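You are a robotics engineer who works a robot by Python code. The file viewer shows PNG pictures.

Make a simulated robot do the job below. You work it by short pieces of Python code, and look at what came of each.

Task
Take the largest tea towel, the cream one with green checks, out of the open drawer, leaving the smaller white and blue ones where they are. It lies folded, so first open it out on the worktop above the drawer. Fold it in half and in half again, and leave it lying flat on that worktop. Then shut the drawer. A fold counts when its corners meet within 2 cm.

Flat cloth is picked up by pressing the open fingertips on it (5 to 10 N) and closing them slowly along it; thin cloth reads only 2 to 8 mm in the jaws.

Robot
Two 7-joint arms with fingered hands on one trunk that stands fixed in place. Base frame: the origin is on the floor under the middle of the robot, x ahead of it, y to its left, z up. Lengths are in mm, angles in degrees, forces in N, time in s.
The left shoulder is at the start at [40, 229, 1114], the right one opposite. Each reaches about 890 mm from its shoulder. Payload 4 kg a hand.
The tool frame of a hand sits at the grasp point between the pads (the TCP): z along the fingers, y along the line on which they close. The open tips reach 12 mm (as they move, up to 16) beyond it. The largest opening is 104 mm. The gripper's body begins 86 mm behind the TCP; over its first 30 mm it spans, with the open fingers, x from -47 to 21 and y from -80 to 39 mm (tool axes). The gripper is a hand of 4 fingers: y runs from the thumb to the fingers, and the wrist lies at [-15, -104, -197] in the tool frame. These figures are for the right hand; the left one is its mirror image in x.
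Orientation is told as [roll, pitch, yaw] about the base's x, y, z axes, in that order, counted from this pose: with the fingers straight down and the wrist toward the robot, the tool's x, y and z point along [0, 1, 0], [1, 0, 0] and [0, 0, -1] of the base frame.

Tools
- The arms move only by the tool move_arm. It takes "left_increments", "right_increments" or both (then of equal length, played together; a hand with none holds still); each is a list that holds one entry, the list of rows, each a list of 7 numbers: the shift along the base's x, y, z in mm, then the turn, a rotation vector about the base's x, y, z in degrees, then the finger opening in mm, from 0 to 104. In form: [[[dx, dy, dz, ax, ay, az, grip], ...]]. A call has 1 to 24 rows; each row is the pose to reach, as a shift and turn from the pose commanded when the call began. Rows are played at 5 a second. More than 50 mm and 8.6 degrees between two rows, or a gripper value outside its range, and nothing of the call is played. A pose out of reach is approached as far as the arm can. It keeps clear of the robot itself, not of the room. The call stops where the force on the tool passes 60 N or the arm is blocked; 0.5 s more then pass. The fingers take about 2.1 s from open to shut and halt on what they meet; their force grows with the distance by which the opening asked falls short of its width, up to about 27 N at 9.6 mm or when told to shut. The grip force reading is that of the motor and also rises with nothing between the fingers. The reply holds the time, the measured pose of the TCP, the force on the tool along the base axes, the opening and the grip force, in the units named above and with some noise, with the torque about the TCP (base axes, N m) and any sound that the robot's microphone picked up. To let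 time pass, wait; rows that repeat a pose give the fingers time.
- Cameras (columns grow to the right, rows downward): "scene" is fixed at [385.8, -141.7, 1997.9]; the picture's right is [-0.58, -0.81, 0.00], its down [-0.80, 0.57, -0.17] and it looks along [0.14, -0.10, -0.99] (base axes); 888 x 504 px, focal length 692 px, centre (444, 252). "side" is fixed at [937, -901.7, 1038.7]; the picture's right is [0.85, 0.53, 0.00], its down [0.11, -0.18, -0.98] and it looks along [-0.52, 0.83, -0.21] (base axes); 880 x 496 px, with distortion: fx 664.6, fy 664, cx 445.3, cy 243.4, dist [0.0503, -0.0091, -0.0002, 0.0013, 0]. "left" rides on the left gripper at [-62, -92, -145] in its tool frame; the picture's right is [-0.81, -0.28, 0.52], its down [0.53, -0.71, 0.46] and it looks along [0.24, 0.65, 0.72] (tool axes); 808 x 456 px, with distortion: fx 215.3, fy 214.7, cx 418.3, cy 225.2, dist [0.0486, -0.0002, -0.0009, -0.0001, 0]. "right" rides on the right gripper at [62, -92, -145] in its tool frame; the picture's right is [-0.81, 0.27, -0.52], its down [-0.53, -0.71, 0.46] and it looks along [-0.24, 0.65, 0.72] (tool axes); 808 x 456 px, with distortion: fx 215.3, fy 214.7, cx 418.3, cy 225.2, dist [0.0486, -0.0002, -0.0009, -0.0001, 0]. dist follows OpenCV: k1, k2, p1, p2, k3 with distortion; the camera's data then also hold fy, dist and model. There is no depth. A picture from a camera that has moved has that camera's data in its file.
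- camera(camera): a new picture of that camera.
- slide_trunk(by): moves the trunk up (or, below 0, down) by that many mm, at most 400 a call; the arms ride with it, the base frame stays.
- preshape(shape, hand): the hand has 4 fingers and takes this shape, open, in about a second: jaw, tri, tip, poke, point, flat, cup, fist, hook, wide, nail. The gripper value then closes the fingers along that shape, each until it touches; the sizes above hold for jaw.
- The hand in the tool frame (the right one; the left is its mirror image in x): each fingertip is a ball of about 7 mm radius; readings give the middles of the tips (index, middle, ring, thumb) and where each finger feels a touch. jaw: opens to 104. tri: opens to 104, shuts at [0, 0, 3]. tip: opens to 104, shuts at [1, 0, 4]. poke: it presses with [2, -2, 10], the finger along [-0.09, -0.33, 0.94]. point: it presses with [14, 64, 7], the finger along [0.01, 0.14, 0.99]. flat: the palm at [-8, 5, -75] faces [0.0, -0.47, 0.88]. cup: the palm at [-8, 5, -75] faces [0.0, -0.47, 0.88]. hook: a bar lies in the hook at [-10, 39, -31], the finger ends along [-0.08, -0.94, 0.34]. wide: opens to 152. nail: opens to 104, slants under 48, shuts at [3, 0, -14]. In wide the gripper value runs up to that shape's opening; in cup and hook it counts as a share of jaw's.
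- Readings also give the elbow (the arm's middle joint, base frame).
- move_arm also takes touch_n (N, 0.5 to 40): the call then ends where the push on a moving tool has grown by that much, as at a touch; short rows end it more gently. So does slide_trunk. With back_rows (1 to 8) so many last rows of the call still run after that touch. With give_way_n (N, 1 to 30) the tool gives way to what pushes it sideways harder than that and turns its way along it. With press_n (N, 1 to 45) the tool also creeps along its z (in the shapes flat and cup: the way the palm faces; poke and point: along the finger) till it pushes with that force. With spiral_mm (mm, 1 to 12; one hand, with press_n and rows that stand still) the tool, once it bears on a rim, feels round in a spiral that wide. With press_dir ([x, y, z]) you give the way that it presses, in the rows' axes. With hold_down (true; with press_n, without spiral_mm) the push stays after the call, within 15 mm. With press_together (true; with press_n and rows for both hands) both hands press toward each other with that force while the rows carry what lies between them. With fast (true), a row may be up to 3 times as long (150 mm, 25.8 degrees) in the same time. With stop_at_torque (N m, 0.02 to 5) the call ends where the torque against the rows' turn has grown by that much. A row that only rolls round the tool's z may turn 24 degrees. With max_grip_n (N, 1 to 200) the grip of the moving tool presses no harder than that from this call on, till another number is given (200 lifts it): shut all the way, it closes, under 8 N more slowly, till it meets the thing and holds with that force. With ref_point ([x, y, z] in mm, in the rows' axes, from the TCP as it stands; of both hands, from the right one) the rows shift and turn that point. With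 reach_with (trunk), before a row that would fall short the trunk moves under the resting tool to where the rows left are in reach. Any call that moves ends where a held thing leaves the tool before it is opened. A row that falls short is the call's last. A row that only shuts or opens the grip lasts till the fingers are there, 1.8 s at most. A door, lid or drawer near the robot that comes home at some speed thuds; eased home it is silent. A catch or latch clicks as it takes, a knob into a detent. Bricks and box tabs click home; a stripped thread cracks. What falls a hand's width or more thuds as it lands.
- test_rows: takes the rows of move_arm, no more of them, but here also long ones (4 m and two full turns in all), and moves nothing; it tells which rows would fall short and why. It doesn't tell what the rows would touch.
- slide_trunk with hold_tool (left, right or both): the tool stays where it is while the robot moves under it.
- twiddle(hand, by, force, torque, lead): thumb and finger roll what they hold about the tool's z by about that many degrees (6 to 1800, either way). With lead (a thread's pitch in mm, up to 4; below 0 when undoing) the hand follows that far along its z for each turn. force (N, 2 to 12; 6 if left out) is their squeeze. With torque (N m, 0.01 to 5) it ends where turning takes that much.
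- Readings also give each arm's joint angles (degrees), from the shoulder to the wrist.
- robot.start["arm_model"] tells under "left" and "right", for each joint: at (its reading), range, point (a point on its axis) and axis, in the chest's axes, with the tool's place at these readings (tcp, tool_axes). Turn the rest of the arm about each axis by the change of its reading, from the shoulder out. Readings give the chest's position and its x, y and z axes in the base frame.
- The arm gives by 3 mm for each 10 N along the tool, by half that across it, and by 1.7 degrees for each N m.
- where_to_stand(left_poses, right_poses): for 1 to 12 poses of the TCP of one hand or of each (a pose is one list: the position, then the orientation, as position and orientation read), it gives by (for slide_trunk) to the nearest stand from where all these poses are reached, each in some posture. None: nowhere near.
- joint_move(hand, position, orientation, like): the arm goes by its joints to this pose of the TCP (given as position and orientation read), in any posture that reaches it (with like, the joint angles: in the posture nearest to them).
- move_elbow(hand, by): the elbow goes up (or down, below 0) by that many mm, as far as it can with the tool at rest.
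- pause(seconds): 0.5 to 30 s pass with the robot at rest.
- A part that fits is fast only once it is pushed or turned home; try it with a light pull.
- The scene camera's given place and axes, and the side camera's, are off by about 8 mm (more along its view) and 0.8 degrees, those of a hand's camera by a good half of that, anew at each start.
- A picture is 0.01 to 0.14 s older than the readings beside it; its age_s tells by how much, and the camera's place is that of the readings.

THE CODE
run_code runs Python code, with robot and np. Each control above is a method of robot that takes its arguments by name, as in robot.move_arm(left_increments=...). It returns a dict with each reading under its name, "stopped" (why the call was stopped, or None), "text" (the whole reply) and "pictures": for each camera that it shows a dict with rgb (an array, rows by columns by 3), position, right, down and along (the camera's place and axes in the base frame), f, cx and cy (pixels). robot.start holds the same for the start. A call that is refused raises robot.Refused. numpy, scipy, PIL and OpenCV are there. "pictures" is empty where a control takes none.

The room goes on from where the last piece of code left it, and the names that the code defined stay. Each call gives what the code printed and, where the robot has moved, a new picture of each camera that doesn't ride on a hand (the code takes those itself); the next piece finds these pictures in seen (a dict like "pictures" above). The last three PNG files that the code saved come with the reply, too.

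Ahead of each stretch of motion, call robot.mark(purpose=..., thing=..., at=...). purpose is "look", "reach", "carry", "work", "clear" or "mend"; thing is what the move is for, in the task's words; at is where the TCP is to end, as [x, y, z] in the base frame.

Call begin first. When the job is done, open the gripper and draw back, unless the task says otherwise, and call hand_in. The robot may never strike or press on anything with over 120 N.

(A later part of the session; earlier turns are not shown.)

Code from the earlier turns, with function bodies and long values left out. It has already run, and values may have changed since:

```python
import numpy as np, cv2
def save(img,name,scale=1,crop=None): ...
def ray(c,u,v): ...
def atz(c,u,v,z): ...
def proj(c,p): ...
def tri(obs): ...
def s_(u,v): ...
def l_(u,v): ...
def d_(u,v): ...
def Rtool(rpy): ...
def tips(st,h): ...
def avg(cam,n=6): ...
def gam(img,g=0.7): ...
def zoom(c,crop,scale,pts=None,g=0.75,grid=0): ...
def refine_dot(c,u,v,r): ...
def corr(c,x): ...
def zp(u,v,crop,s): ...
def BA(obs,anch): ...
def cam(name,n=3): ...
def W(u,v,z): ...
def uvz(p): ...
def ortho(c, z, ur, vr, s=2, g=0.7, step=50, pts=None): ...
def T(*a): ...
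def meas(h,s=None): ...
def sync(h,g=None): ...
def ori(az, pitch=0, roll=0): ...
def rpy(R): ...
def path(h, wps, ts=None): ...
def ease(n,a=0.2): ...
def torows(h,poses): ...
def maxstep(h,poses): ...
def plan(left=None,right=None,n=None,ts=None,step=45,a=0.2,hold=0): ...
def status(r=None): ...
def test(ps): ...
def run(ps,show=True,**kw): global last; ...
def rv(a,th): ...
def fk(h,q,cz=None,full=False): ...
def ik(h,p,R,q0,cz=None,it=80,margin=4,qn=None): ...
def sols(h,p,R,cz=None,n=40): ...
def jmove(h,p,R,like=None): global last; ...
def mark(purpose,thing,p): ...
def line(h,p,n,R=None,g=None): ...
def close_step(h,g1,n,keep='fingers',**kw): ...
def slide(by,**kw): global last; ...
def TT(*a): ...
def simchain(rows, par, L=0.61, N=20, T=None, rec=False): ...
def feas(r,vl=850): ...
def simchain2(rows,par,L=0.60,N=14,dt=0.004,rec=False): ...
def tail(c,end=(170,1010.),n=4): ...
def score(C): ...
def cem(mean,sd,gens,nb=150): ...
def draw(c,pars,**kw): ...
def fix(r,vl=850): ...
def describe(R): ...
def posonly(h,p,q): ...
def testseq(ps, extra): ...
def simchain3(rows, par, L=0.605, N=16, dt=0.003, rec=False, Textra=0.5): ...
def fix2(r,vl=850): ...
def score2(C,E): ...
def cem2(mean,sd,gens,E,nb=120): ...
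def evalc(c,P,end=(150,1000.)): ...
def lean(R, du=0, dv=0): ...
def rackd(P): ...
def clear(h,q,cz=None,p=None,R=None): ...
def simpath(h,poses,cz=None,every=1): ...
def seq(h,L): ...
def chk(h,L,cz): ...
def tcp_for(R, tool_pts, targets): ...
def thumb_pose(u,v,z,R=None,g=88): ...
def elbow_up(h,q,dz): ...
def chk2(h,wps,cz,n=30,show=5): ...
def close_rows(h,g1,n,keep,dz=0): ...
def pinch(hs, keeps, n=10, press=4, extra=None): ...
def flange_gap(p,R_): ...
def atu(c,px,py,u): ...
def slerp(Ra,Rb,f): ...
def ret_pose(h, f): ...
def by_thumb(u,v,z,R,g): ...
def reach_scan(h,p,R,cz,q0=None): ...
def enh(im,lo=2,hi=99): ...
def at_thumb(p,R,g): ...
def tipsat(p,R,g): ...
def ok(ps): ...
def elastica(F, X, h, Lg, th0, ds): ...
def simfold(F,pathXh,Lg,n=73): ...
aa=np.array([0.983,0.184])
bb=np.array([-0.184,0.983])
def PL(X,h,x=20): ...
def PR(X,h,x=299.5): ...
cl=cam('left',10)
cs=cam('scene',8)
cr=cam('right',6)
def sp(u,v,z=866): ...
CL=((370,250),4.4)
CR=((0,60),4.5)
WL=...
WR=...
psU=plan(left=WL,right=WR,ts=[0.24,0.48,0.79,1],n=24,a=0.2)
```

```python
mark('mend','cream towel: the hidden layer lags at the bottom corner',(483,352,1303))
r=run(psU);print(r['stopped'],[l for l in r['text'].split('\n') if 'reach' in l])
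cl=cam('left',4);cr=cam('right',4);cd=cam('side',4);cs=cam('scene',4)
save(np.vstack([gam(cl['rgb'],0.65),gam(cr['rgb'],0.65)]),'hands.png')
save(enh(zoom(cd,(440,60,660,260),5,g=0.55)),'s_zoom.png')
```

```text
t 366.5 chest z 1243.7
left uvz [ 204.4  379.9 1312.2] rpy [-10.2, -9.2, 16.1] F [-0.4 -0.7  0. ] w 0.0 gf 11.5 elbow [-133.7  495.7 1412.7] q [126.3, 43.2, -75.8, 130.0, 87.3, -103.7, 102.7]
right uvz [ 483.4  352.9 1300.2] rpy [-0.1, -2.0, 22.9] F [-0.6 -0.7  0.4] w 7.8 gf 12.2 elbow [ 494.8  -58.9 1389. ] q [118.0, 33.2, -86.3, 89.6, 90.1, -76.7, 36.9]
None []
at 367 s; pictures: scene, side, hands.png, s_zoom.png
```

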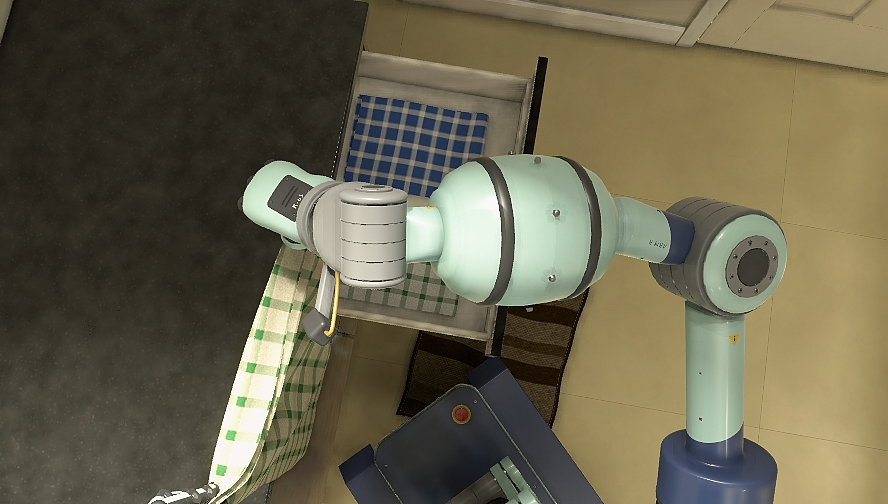

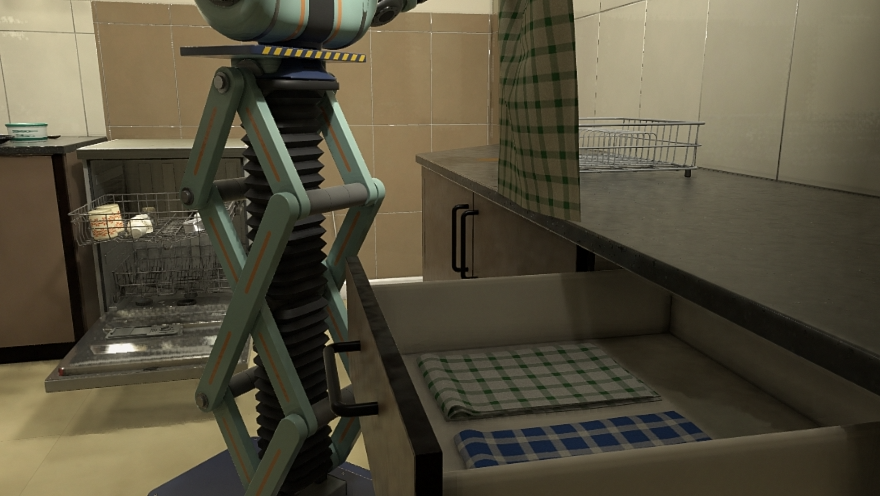

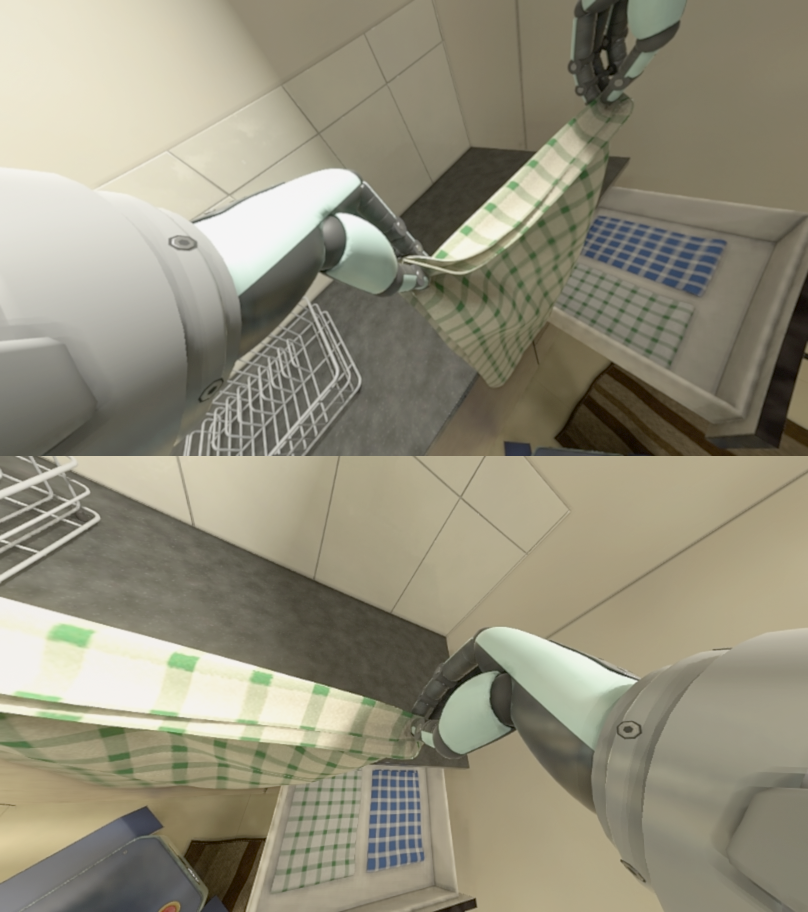

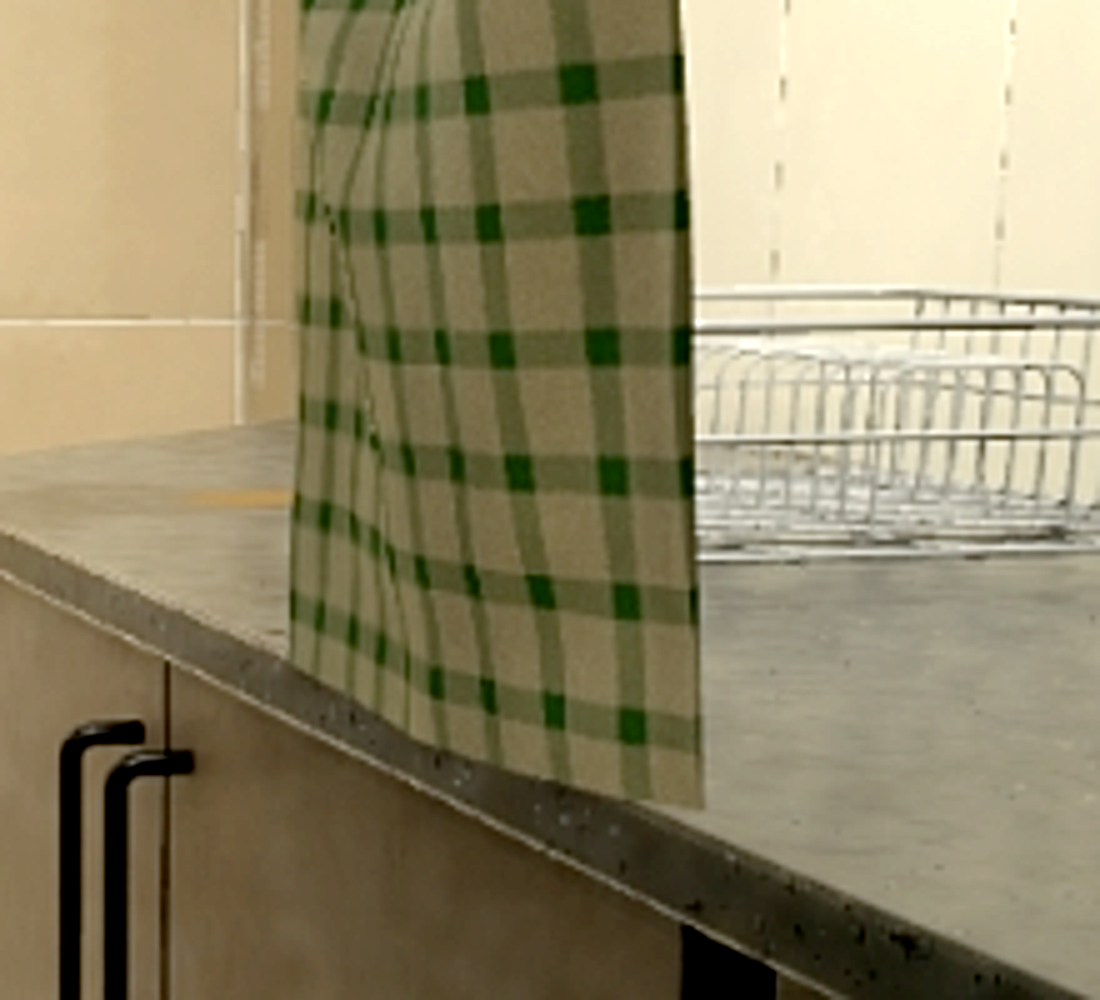

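```python
print(uvz(atz(cd,*zp(704,808,(440,60),5),879)).round(0),uvz(atz(cd,*zp(290,662,(440,60),5),876)).round(0))
mark('work','lay the cream towel down for the second fold',(484,640,1080))
WL=[((205,381,1283),ori(59,9,-10),0),((205,392,1261),ori(59,9,-10),0),((205,425,1256),ori(59,10,-10),0),((205,505,1256),ori(60,11,-10),0)]
WR=[((483,354,1272),ori(68,2,0),0),((483.5,370,1250),ori(69,2,0),0),((484.5,415,1244),ori(71,3,0),0),((484.5,503,1243),ori(73,6,0),0)]
ps=plan(left=WL,right=WR,ts=[0.17,0.33,0.56,1],n=15,a=0.2)
if ok(ps):
    r=run(ps);print(r['stopped'],[l for l in r['text'].split('\n') if 'reach' in l])
    cl=cam('left',4);cr=cam('right',4);cd=cam('side',4);cs=cam('scene',4)
    save(np.vstack([gam(cl['rgb'],0.65),gam(cr['rgb'],0.65)]),'hands.png')
    save(enh(zoom(cd,(490,100,710,260),5.5,g=0.55)),'s_zoom.png')
    save(ortho(cs,863,(120,560),(370,620),2.4,g=0.6),'o_scene.png')
```

```text
[496. 392. 879.] [191. 374. 876.]
t 371.2 chest z 1243.5
left uvz [ 205.5  505.2 1255.3] rpy [-10.0, -11.1, 16.9] F [-0.1 -0.4 -0.4] w 0.0 gf 12.3 elbow [-194.6  517.8 1338.7] q [115.5, 57.8, -82.4, 127.5, 70.5, -91.9, 86.6]
right uvz [ 486.5  502.7 1241.4] rpy [-0.2, -5.9, 27.7] F [-1.1 -0.6  0. ] w 7.8 gf 12.4 elbow [ 450.6   61.1 1355.4] q [108.7, 12.9, -88.3, 62.6, 85.2, -63.7, 25.9]
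None []
at 371 s; pictures: scene, side, hands.png, s_zoom.png, o_scene.png
```

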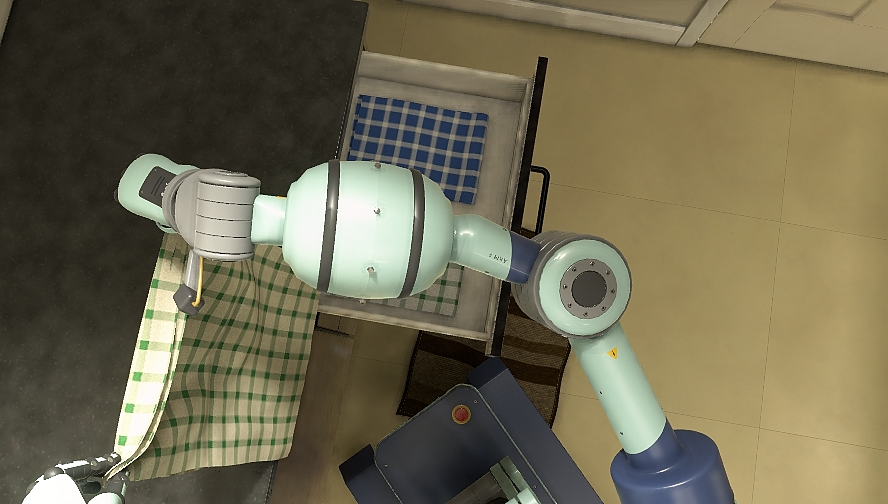

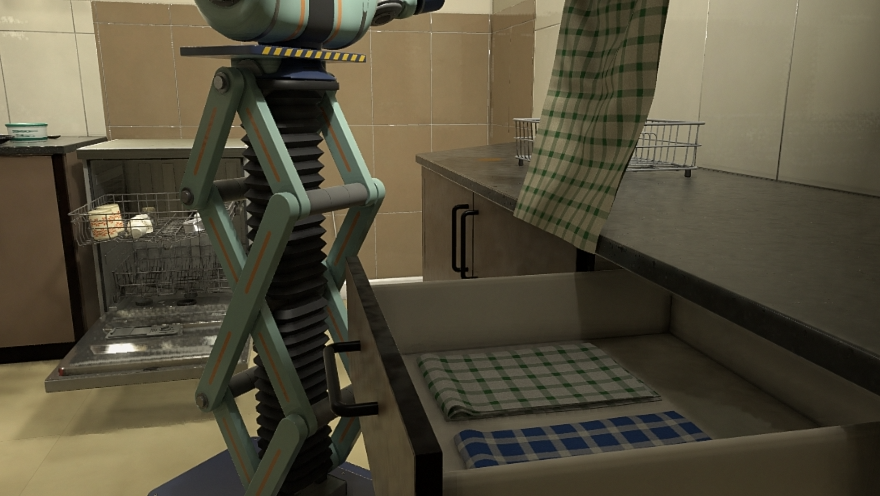

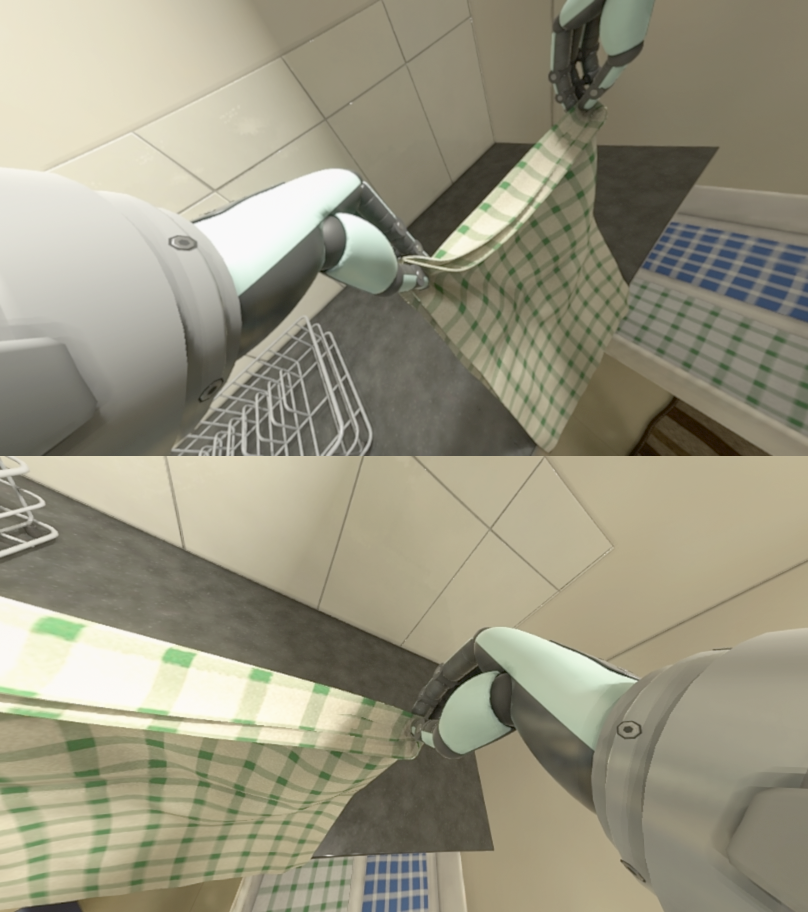

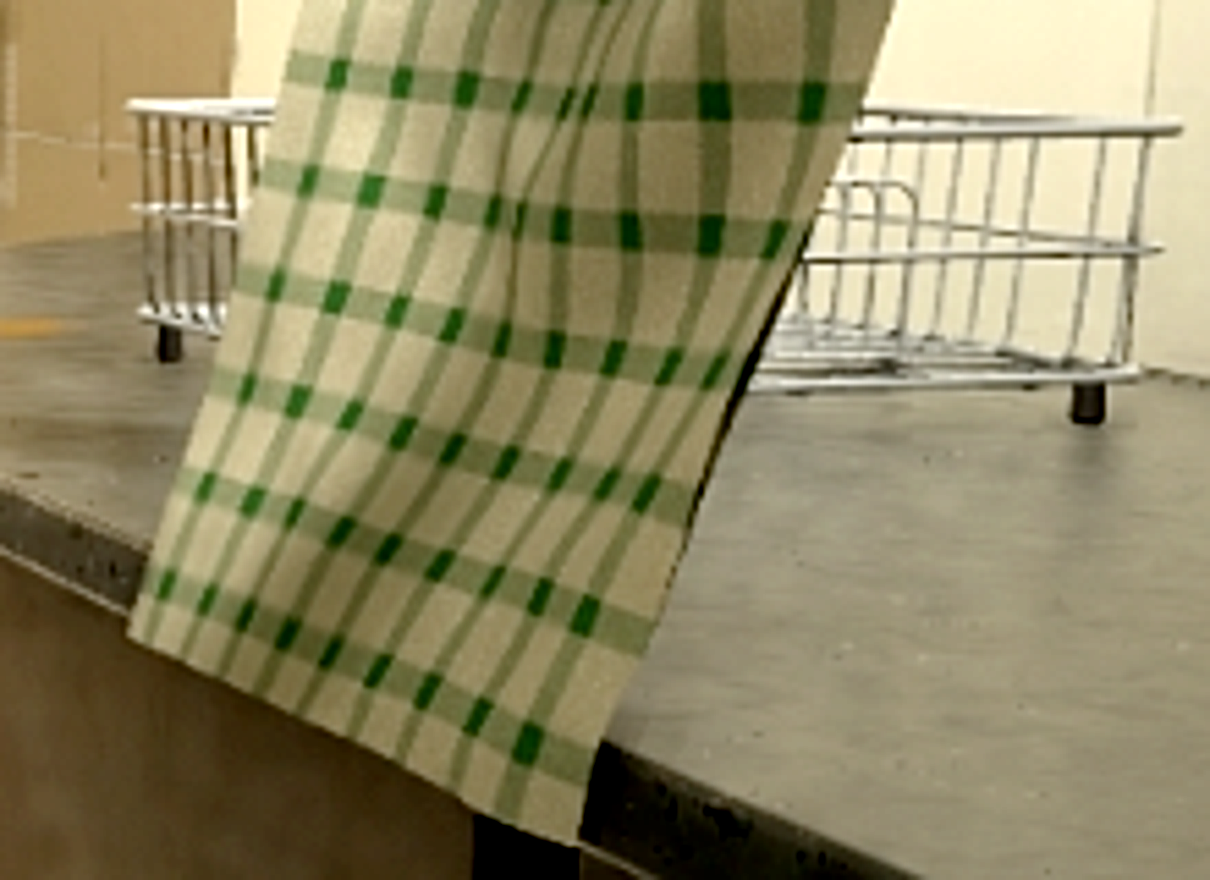

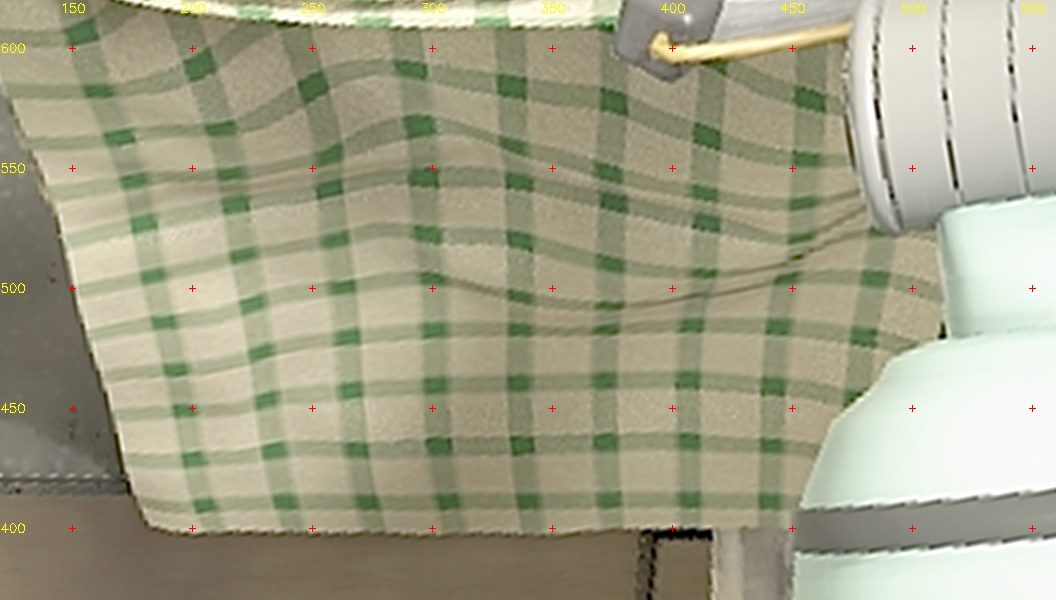

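```python
ps=plan(left=[((205,528,1268),ori(60,11,-10),0)],right=[((484.5,526,1254),ori(73,8,0),0)],n=5)
if ok(ps):
    r=run(ps);print(r['stopped'],[l for l in r['text'].split('\n') if 'reach' in l])
    cl=cam('left',4);cr=cam('right',4);cd=cam('side',4);cs=cam('scene',4)
    save(enh(zoom(cl,(400,250,660,456),4.5,g=0.6)),'lz.png')
    save(enh(zoom(cd,(490,100,710,260),5.5,g=0.55)),'s_zoom.png')
    save(ortho(cs,863,(120,560),(370,620),2.4,g=0.6),'o_scene.png')
```

```text
t 372.7 chest z 1243.8
left uvz [ 206.2  526.6 1268.4] rpy [-10.1, -10.9, 17.0] F [0.2 0.1 0.4] w 0.0 gf 11.5 elbow [-198.7  517.2 1339.3] q [116.4, 58.7, -83.0, 123.5, 71.0, -90.2, 82.1]
right uvz [ 486.2  526.4 1252.2] rpy [0.0, -7.8, 27.7] F [-0.9 -0.2  0.2] w 7.8 gf 11.7 elbow [ 436.1   79.7 1356.8] q [108.5, 9.0, -87.4, 56.2, 85.0, -62.4, 23.5]
None []
at 374 s; pictures: scene, side, lz.png, s_zoom.png, o_scene.png
```

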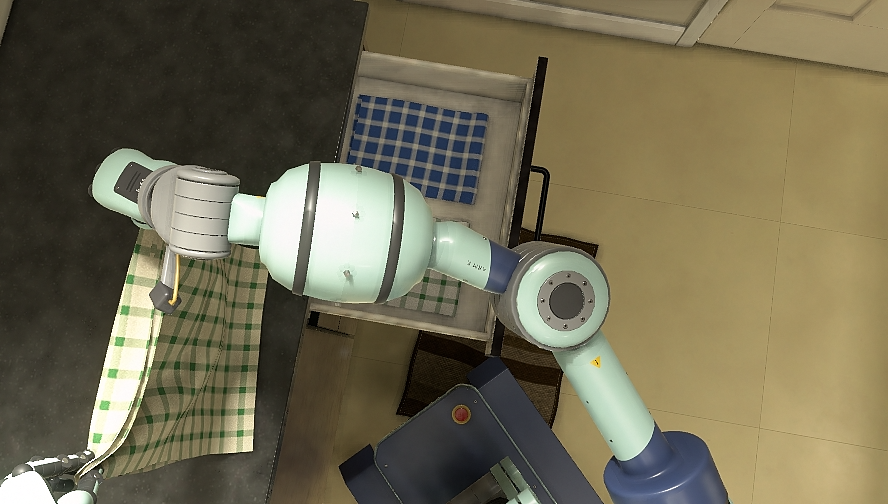

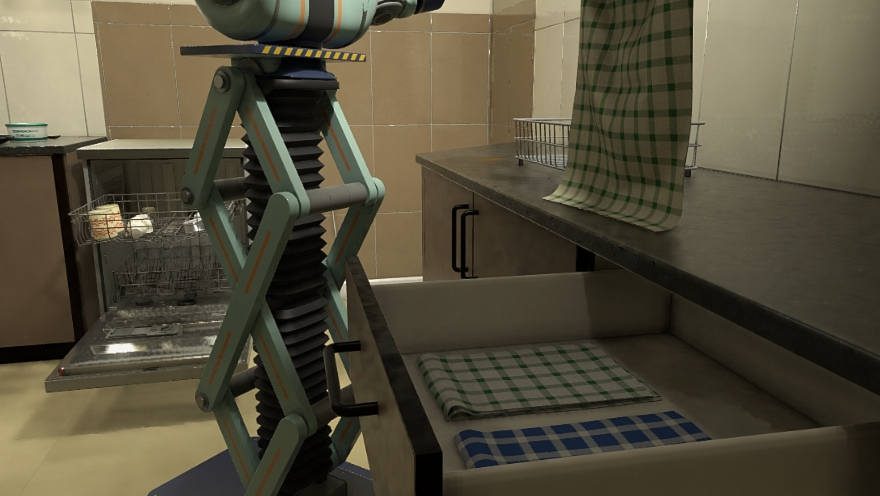

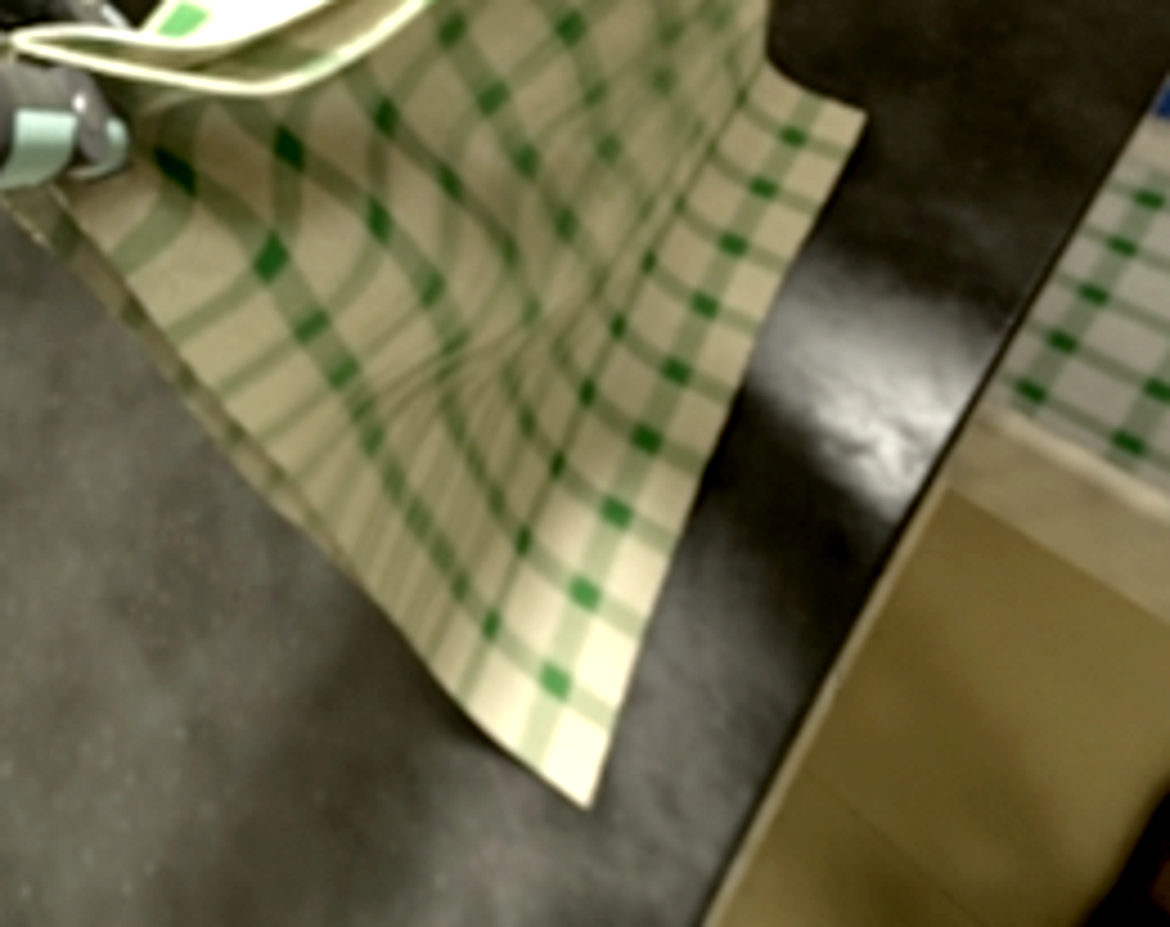

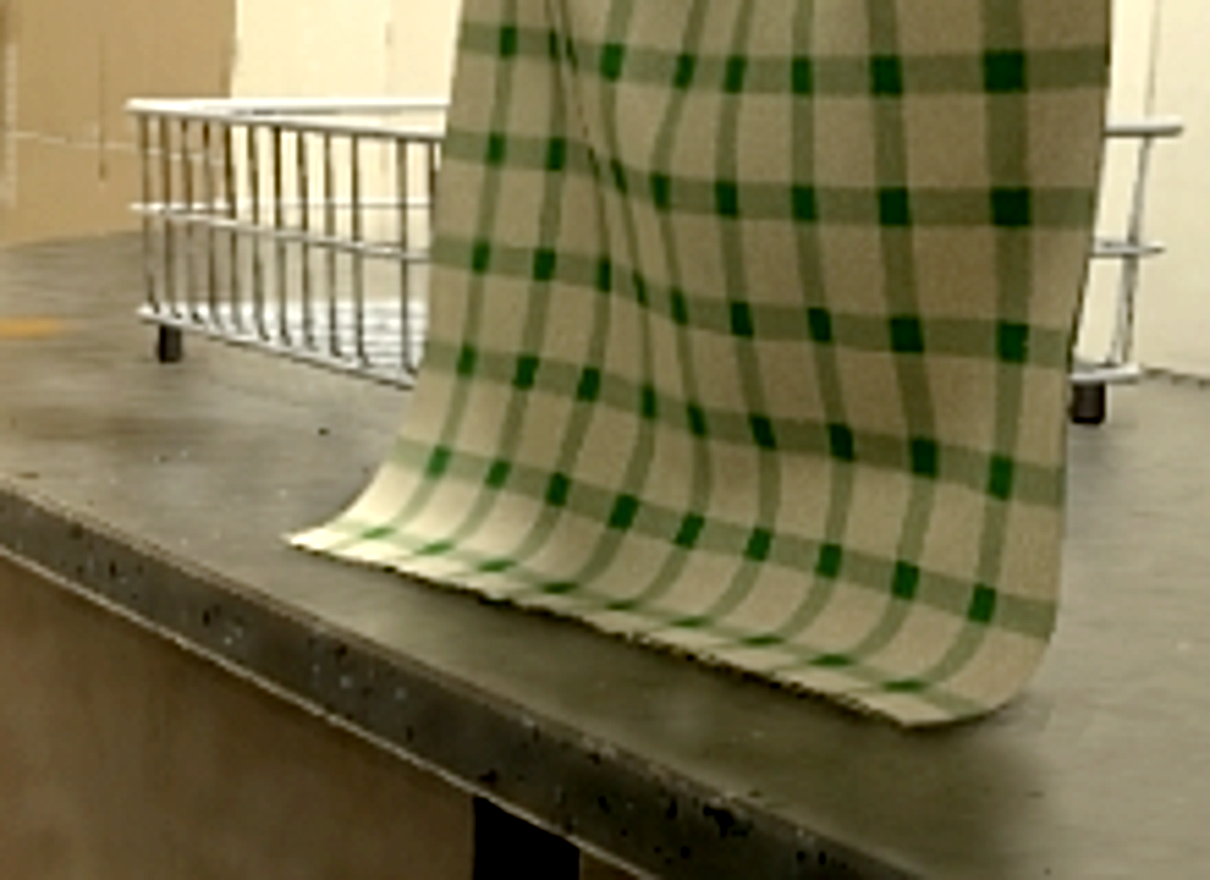

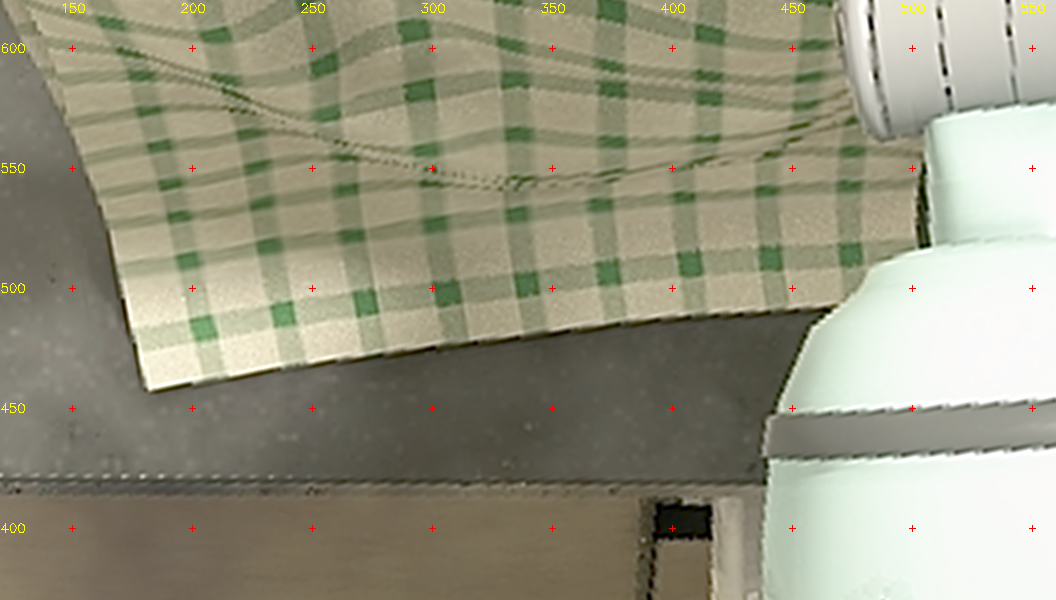

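```python
aa=np.array([0.994,0.113]);bb=np.array([-0.113,0.994]);C0=np.array([181,457.])
WL=[(PL(125,338,28),ori(60,15,-9),0),(PL(185,268,24),ori(60,20,-7),0),(PL(201,226,23),ori(60,23,-6),0),(PL(170,172,22),ori(58,28,-4),0),(PL(105,106,21),ori(54,36,-3),0)]
WR=[(PR(100,335,306.5),ori(73,22,0),0),(PR(170,262,303),ori(74,38,0),0),(PR(191,214,302),ori(75,45,0),0),(PR(167,161,301.5),ori(79,39,0),0),(PR(107,99,300.5),ori(86,25,0),0)]
psM=plan(left=WL,right=WR,ts=[0.23,0.46,0.59,0.75,1],n=24,a=0.15)
print([round(np.linalg.norm(a_[0]-b_[0])) for a_,b_ in zip(psM['left'],psM['right'])],maxstep('left',psM['left']),maxstep('right',psM['right']))
if ok(psM):
    r=run(psM);print(r['stopped'],[l for l in r['text'].split('\n') if 'reach' in l])
    cl=cam('left',8);cr=cam('right',4);cd=cam('side',4);cs=cam('scene',6)
    save(enh(zoom(cl,(370,150,680,456),3.6,g=0.65)),'lz.png')
    save(ortho(cs,864,(120,560),(420,760),2.5,g=0.8),'o_scene.png')
    save(enh(zoom(cd,(520,100,830,250),4.6,g=0.55)),'s_zoom.png')
```

```text
[280, 280, 280, 280, 280, 280, 280, 280, 280, 280, 280, 280, 280, 280, 280, 280, 280, 280, 280, 280, 280, 280, 280, 280] (np.float64(19.66110891751585), np.float64(1.648575021977525)) (np.float64(21.626759272286268), np.float64(3.2723038564714684))
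t 379.7 chest z 1243.6
left uvz [190.1 562.  967.3] rpy [-3.9, -36.0, 11.4] F [ 0.8 -0.  -0.6] w 0.0 gf 11.8 elbow [-229.1  515.2 1181.4] q [71.0, 64.6, -105.5, 131.3, -16.0, -76.5, 108.6]
right uvz [467.5 598.4 956.6] rpy [0.0, -24.5, 40.9] F [-1.4 -0.7 -1. ] w 7.8 gf 12.1 elbow [ 419.1  128.4 1237.9] q [91.7, 0.0, -129.2, 50.2, 30.3, -1.5, 88.8]
None []
at 380 s; pictures: scene, side, lz.png, o_scene.png, s_zoom.png
```

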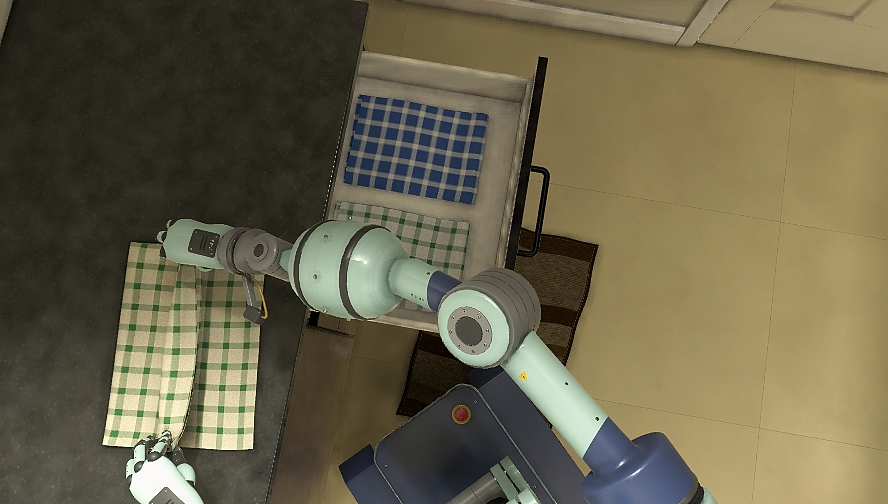

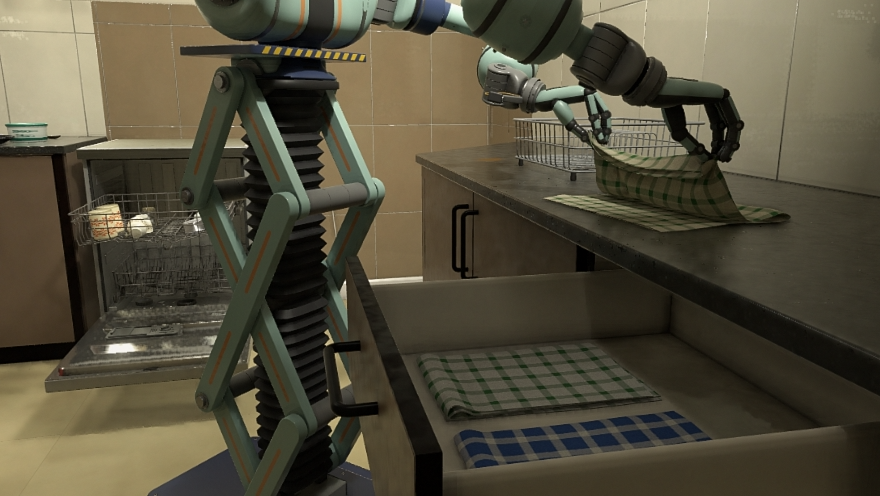

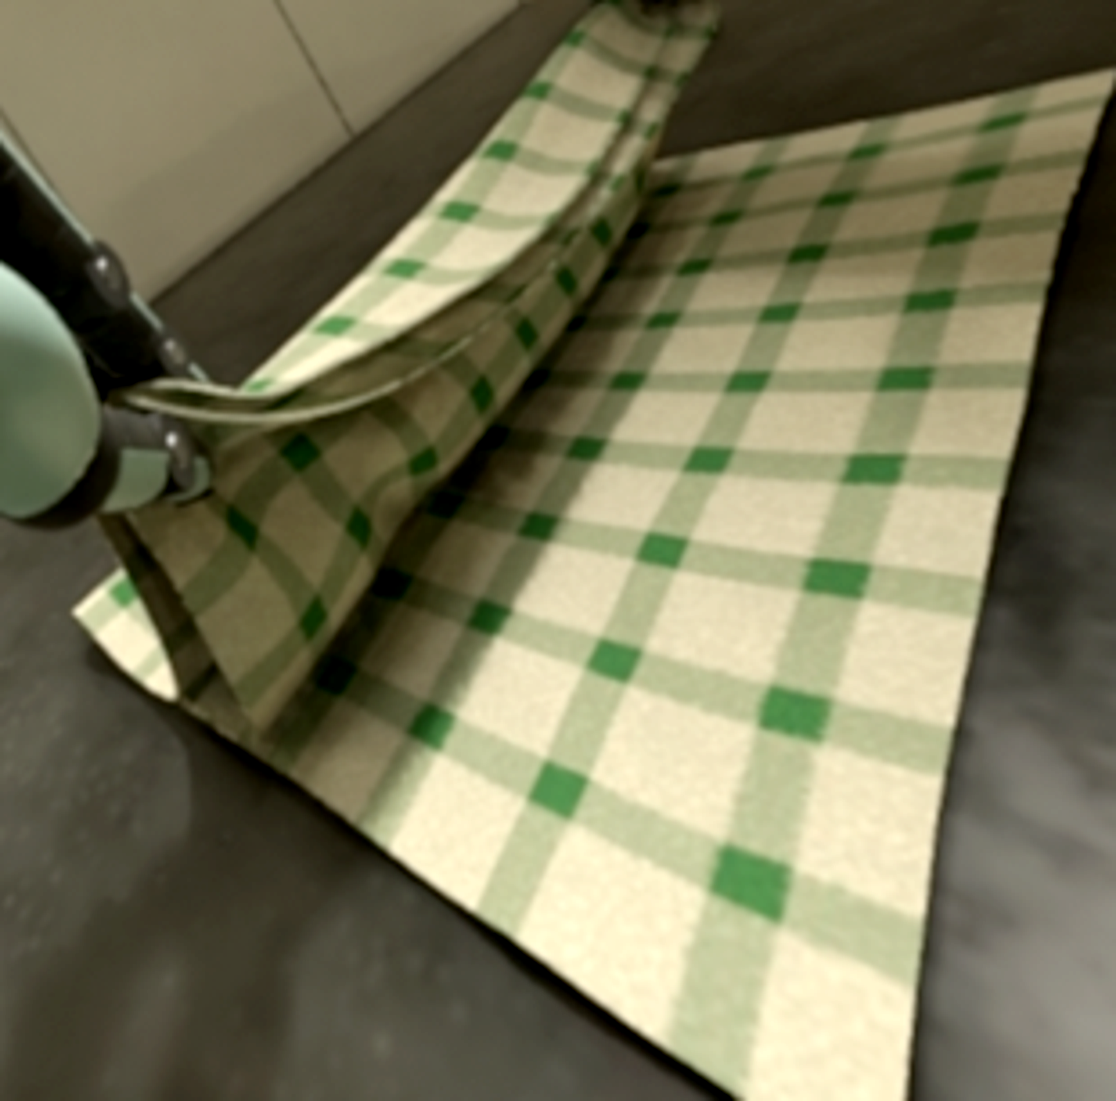

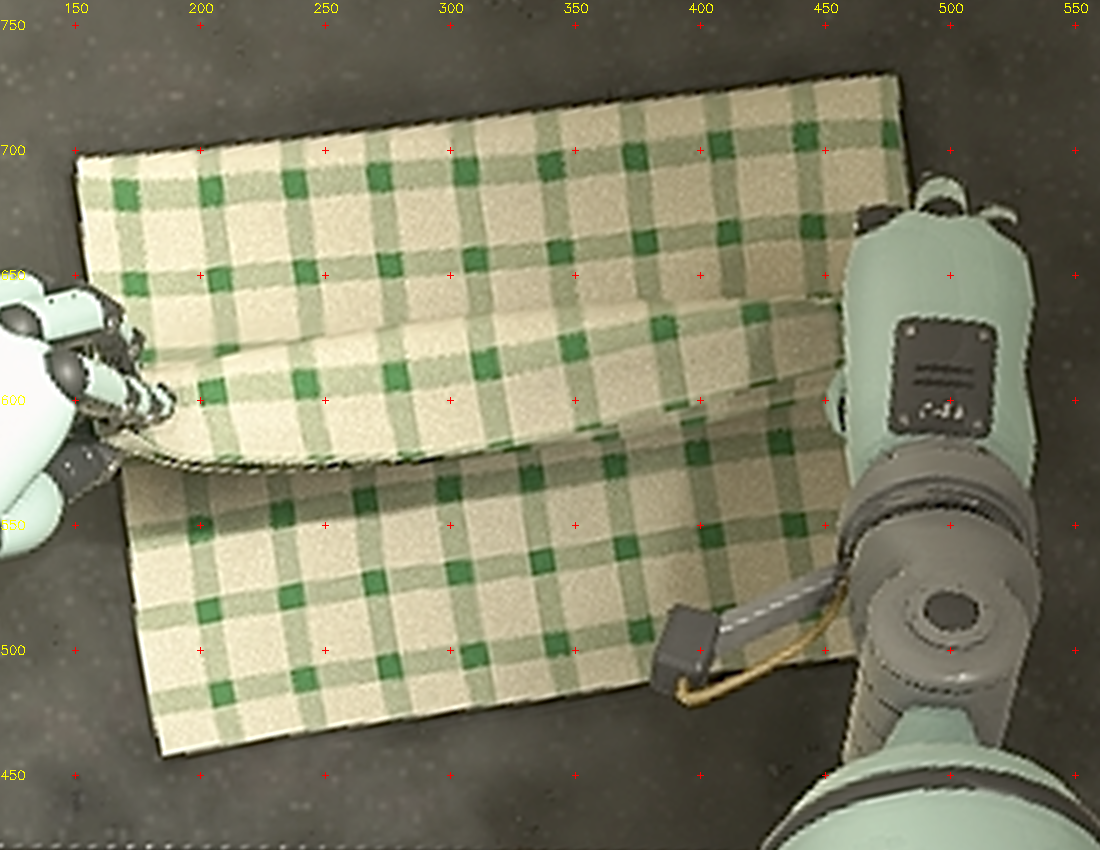

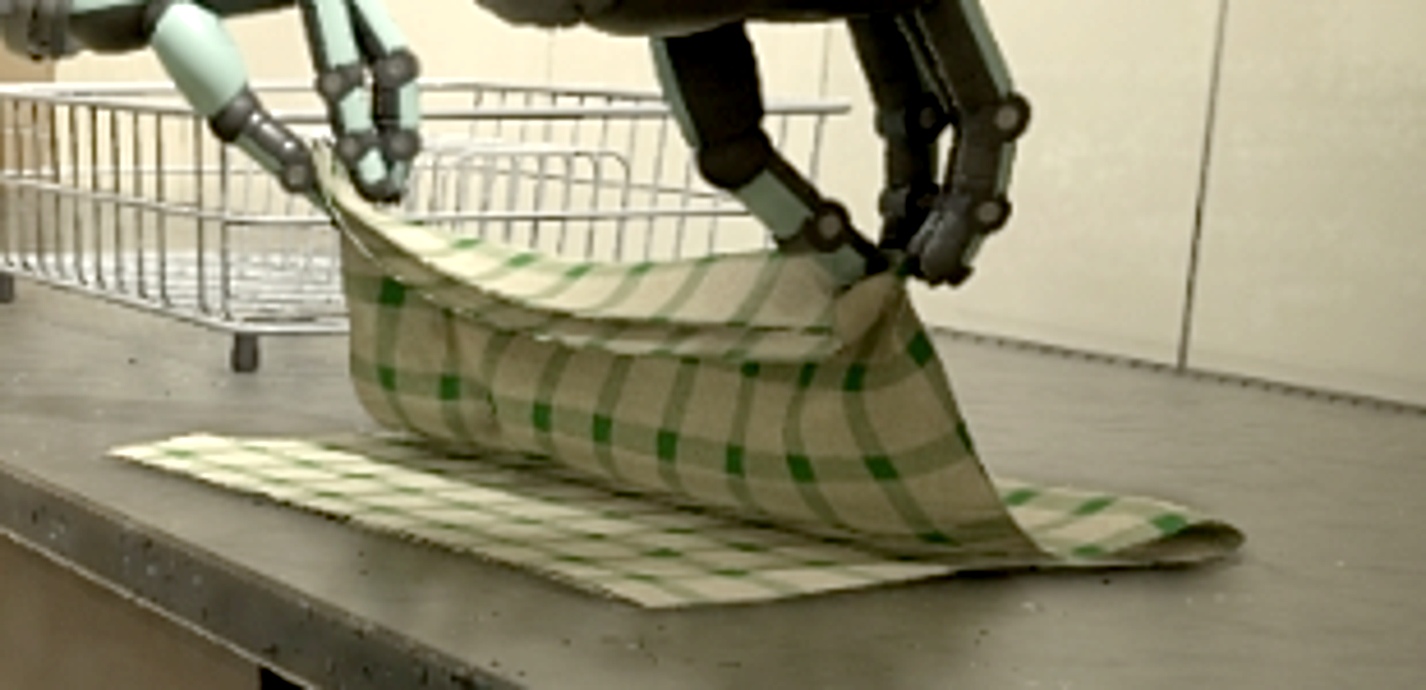

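```python
CL=((370,150),3.6);CD=((520,100),4.6)
def sp(u,v,z=864): return tuple(np.ravel(proj(cs,W(u,v,z)[None])))
C0=np.array([184,458.]);aa=np.array([0.990,0.140]);bb=np.array([-0.140,0.990])
def xX(p): return (round(float((p[:2]-C0)@aa),1),round(float((p[:2]-C0)@bb),1),round(float(p[2]),1))
for nm,a_ in (('T s198 x21',((cl,*zp(122,594,*CL)),(cs,*sp(170,682.5)))),('T nose',((cl,*zp(72,611,*CL)),(cs,*sp(150.5,697)))),
   ('R s198 crease',((cd,*zp(1168,523,*CD)),(cs,*sp(475.5,706.5)))),('R s198 x287',((cd,*zp(1095,508,*CD)),(cs,*sp(442,705.5)))),('R nose',((cd,*zp(1243,540,*CD)),(cs,*sp(479,731))))):
    p,e=TT(*a_);print(nm,p.round(1),xX(p),e)
print('bottom right corner',xX(uvz(atz(cd,*zp(645,607,*CD),862))),xX(uvz(atz(cl,*zp(1116,68,*CL),863))))
cr=cam('right',6)
save(ortho(cr,863,(330,540),(460,620),5,g=0.8,step=20),'ro.png')
save(ortho(cl,863,(150,330),(440,620),5,g=0.8,step=20),'lo.png')
save(ortho(cs,863,(150,330),(440,620),5,g=1.1,step=20),'so.png')
```

```text
T s198 x21 [171.4 678.5 873.3] (18.4, 220.1, 873.3) [0.3, 0.3]
T nose [153.4 691.2 876.3] (2.4, 235.2, 876.3) [0.5, 0.5]
R s198 crease [474.4 701.6 874.1] (321.6, 200.5, 874.1) [0.2, 0.2]
R s198 x287 [441.4 701.  873.4] (288.8, 204.5, 873.4) [0.1, 0.1]
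R nose [477.9 727.6 868.6] (328.7, 225.8, 868.6) [1.2, 1.2]
bottom right corner (324.9, 0.1, 862.0) (318.0, -0.6, 863.0)
at 380 s; pictures: ro.png, lo.png, so.png
```

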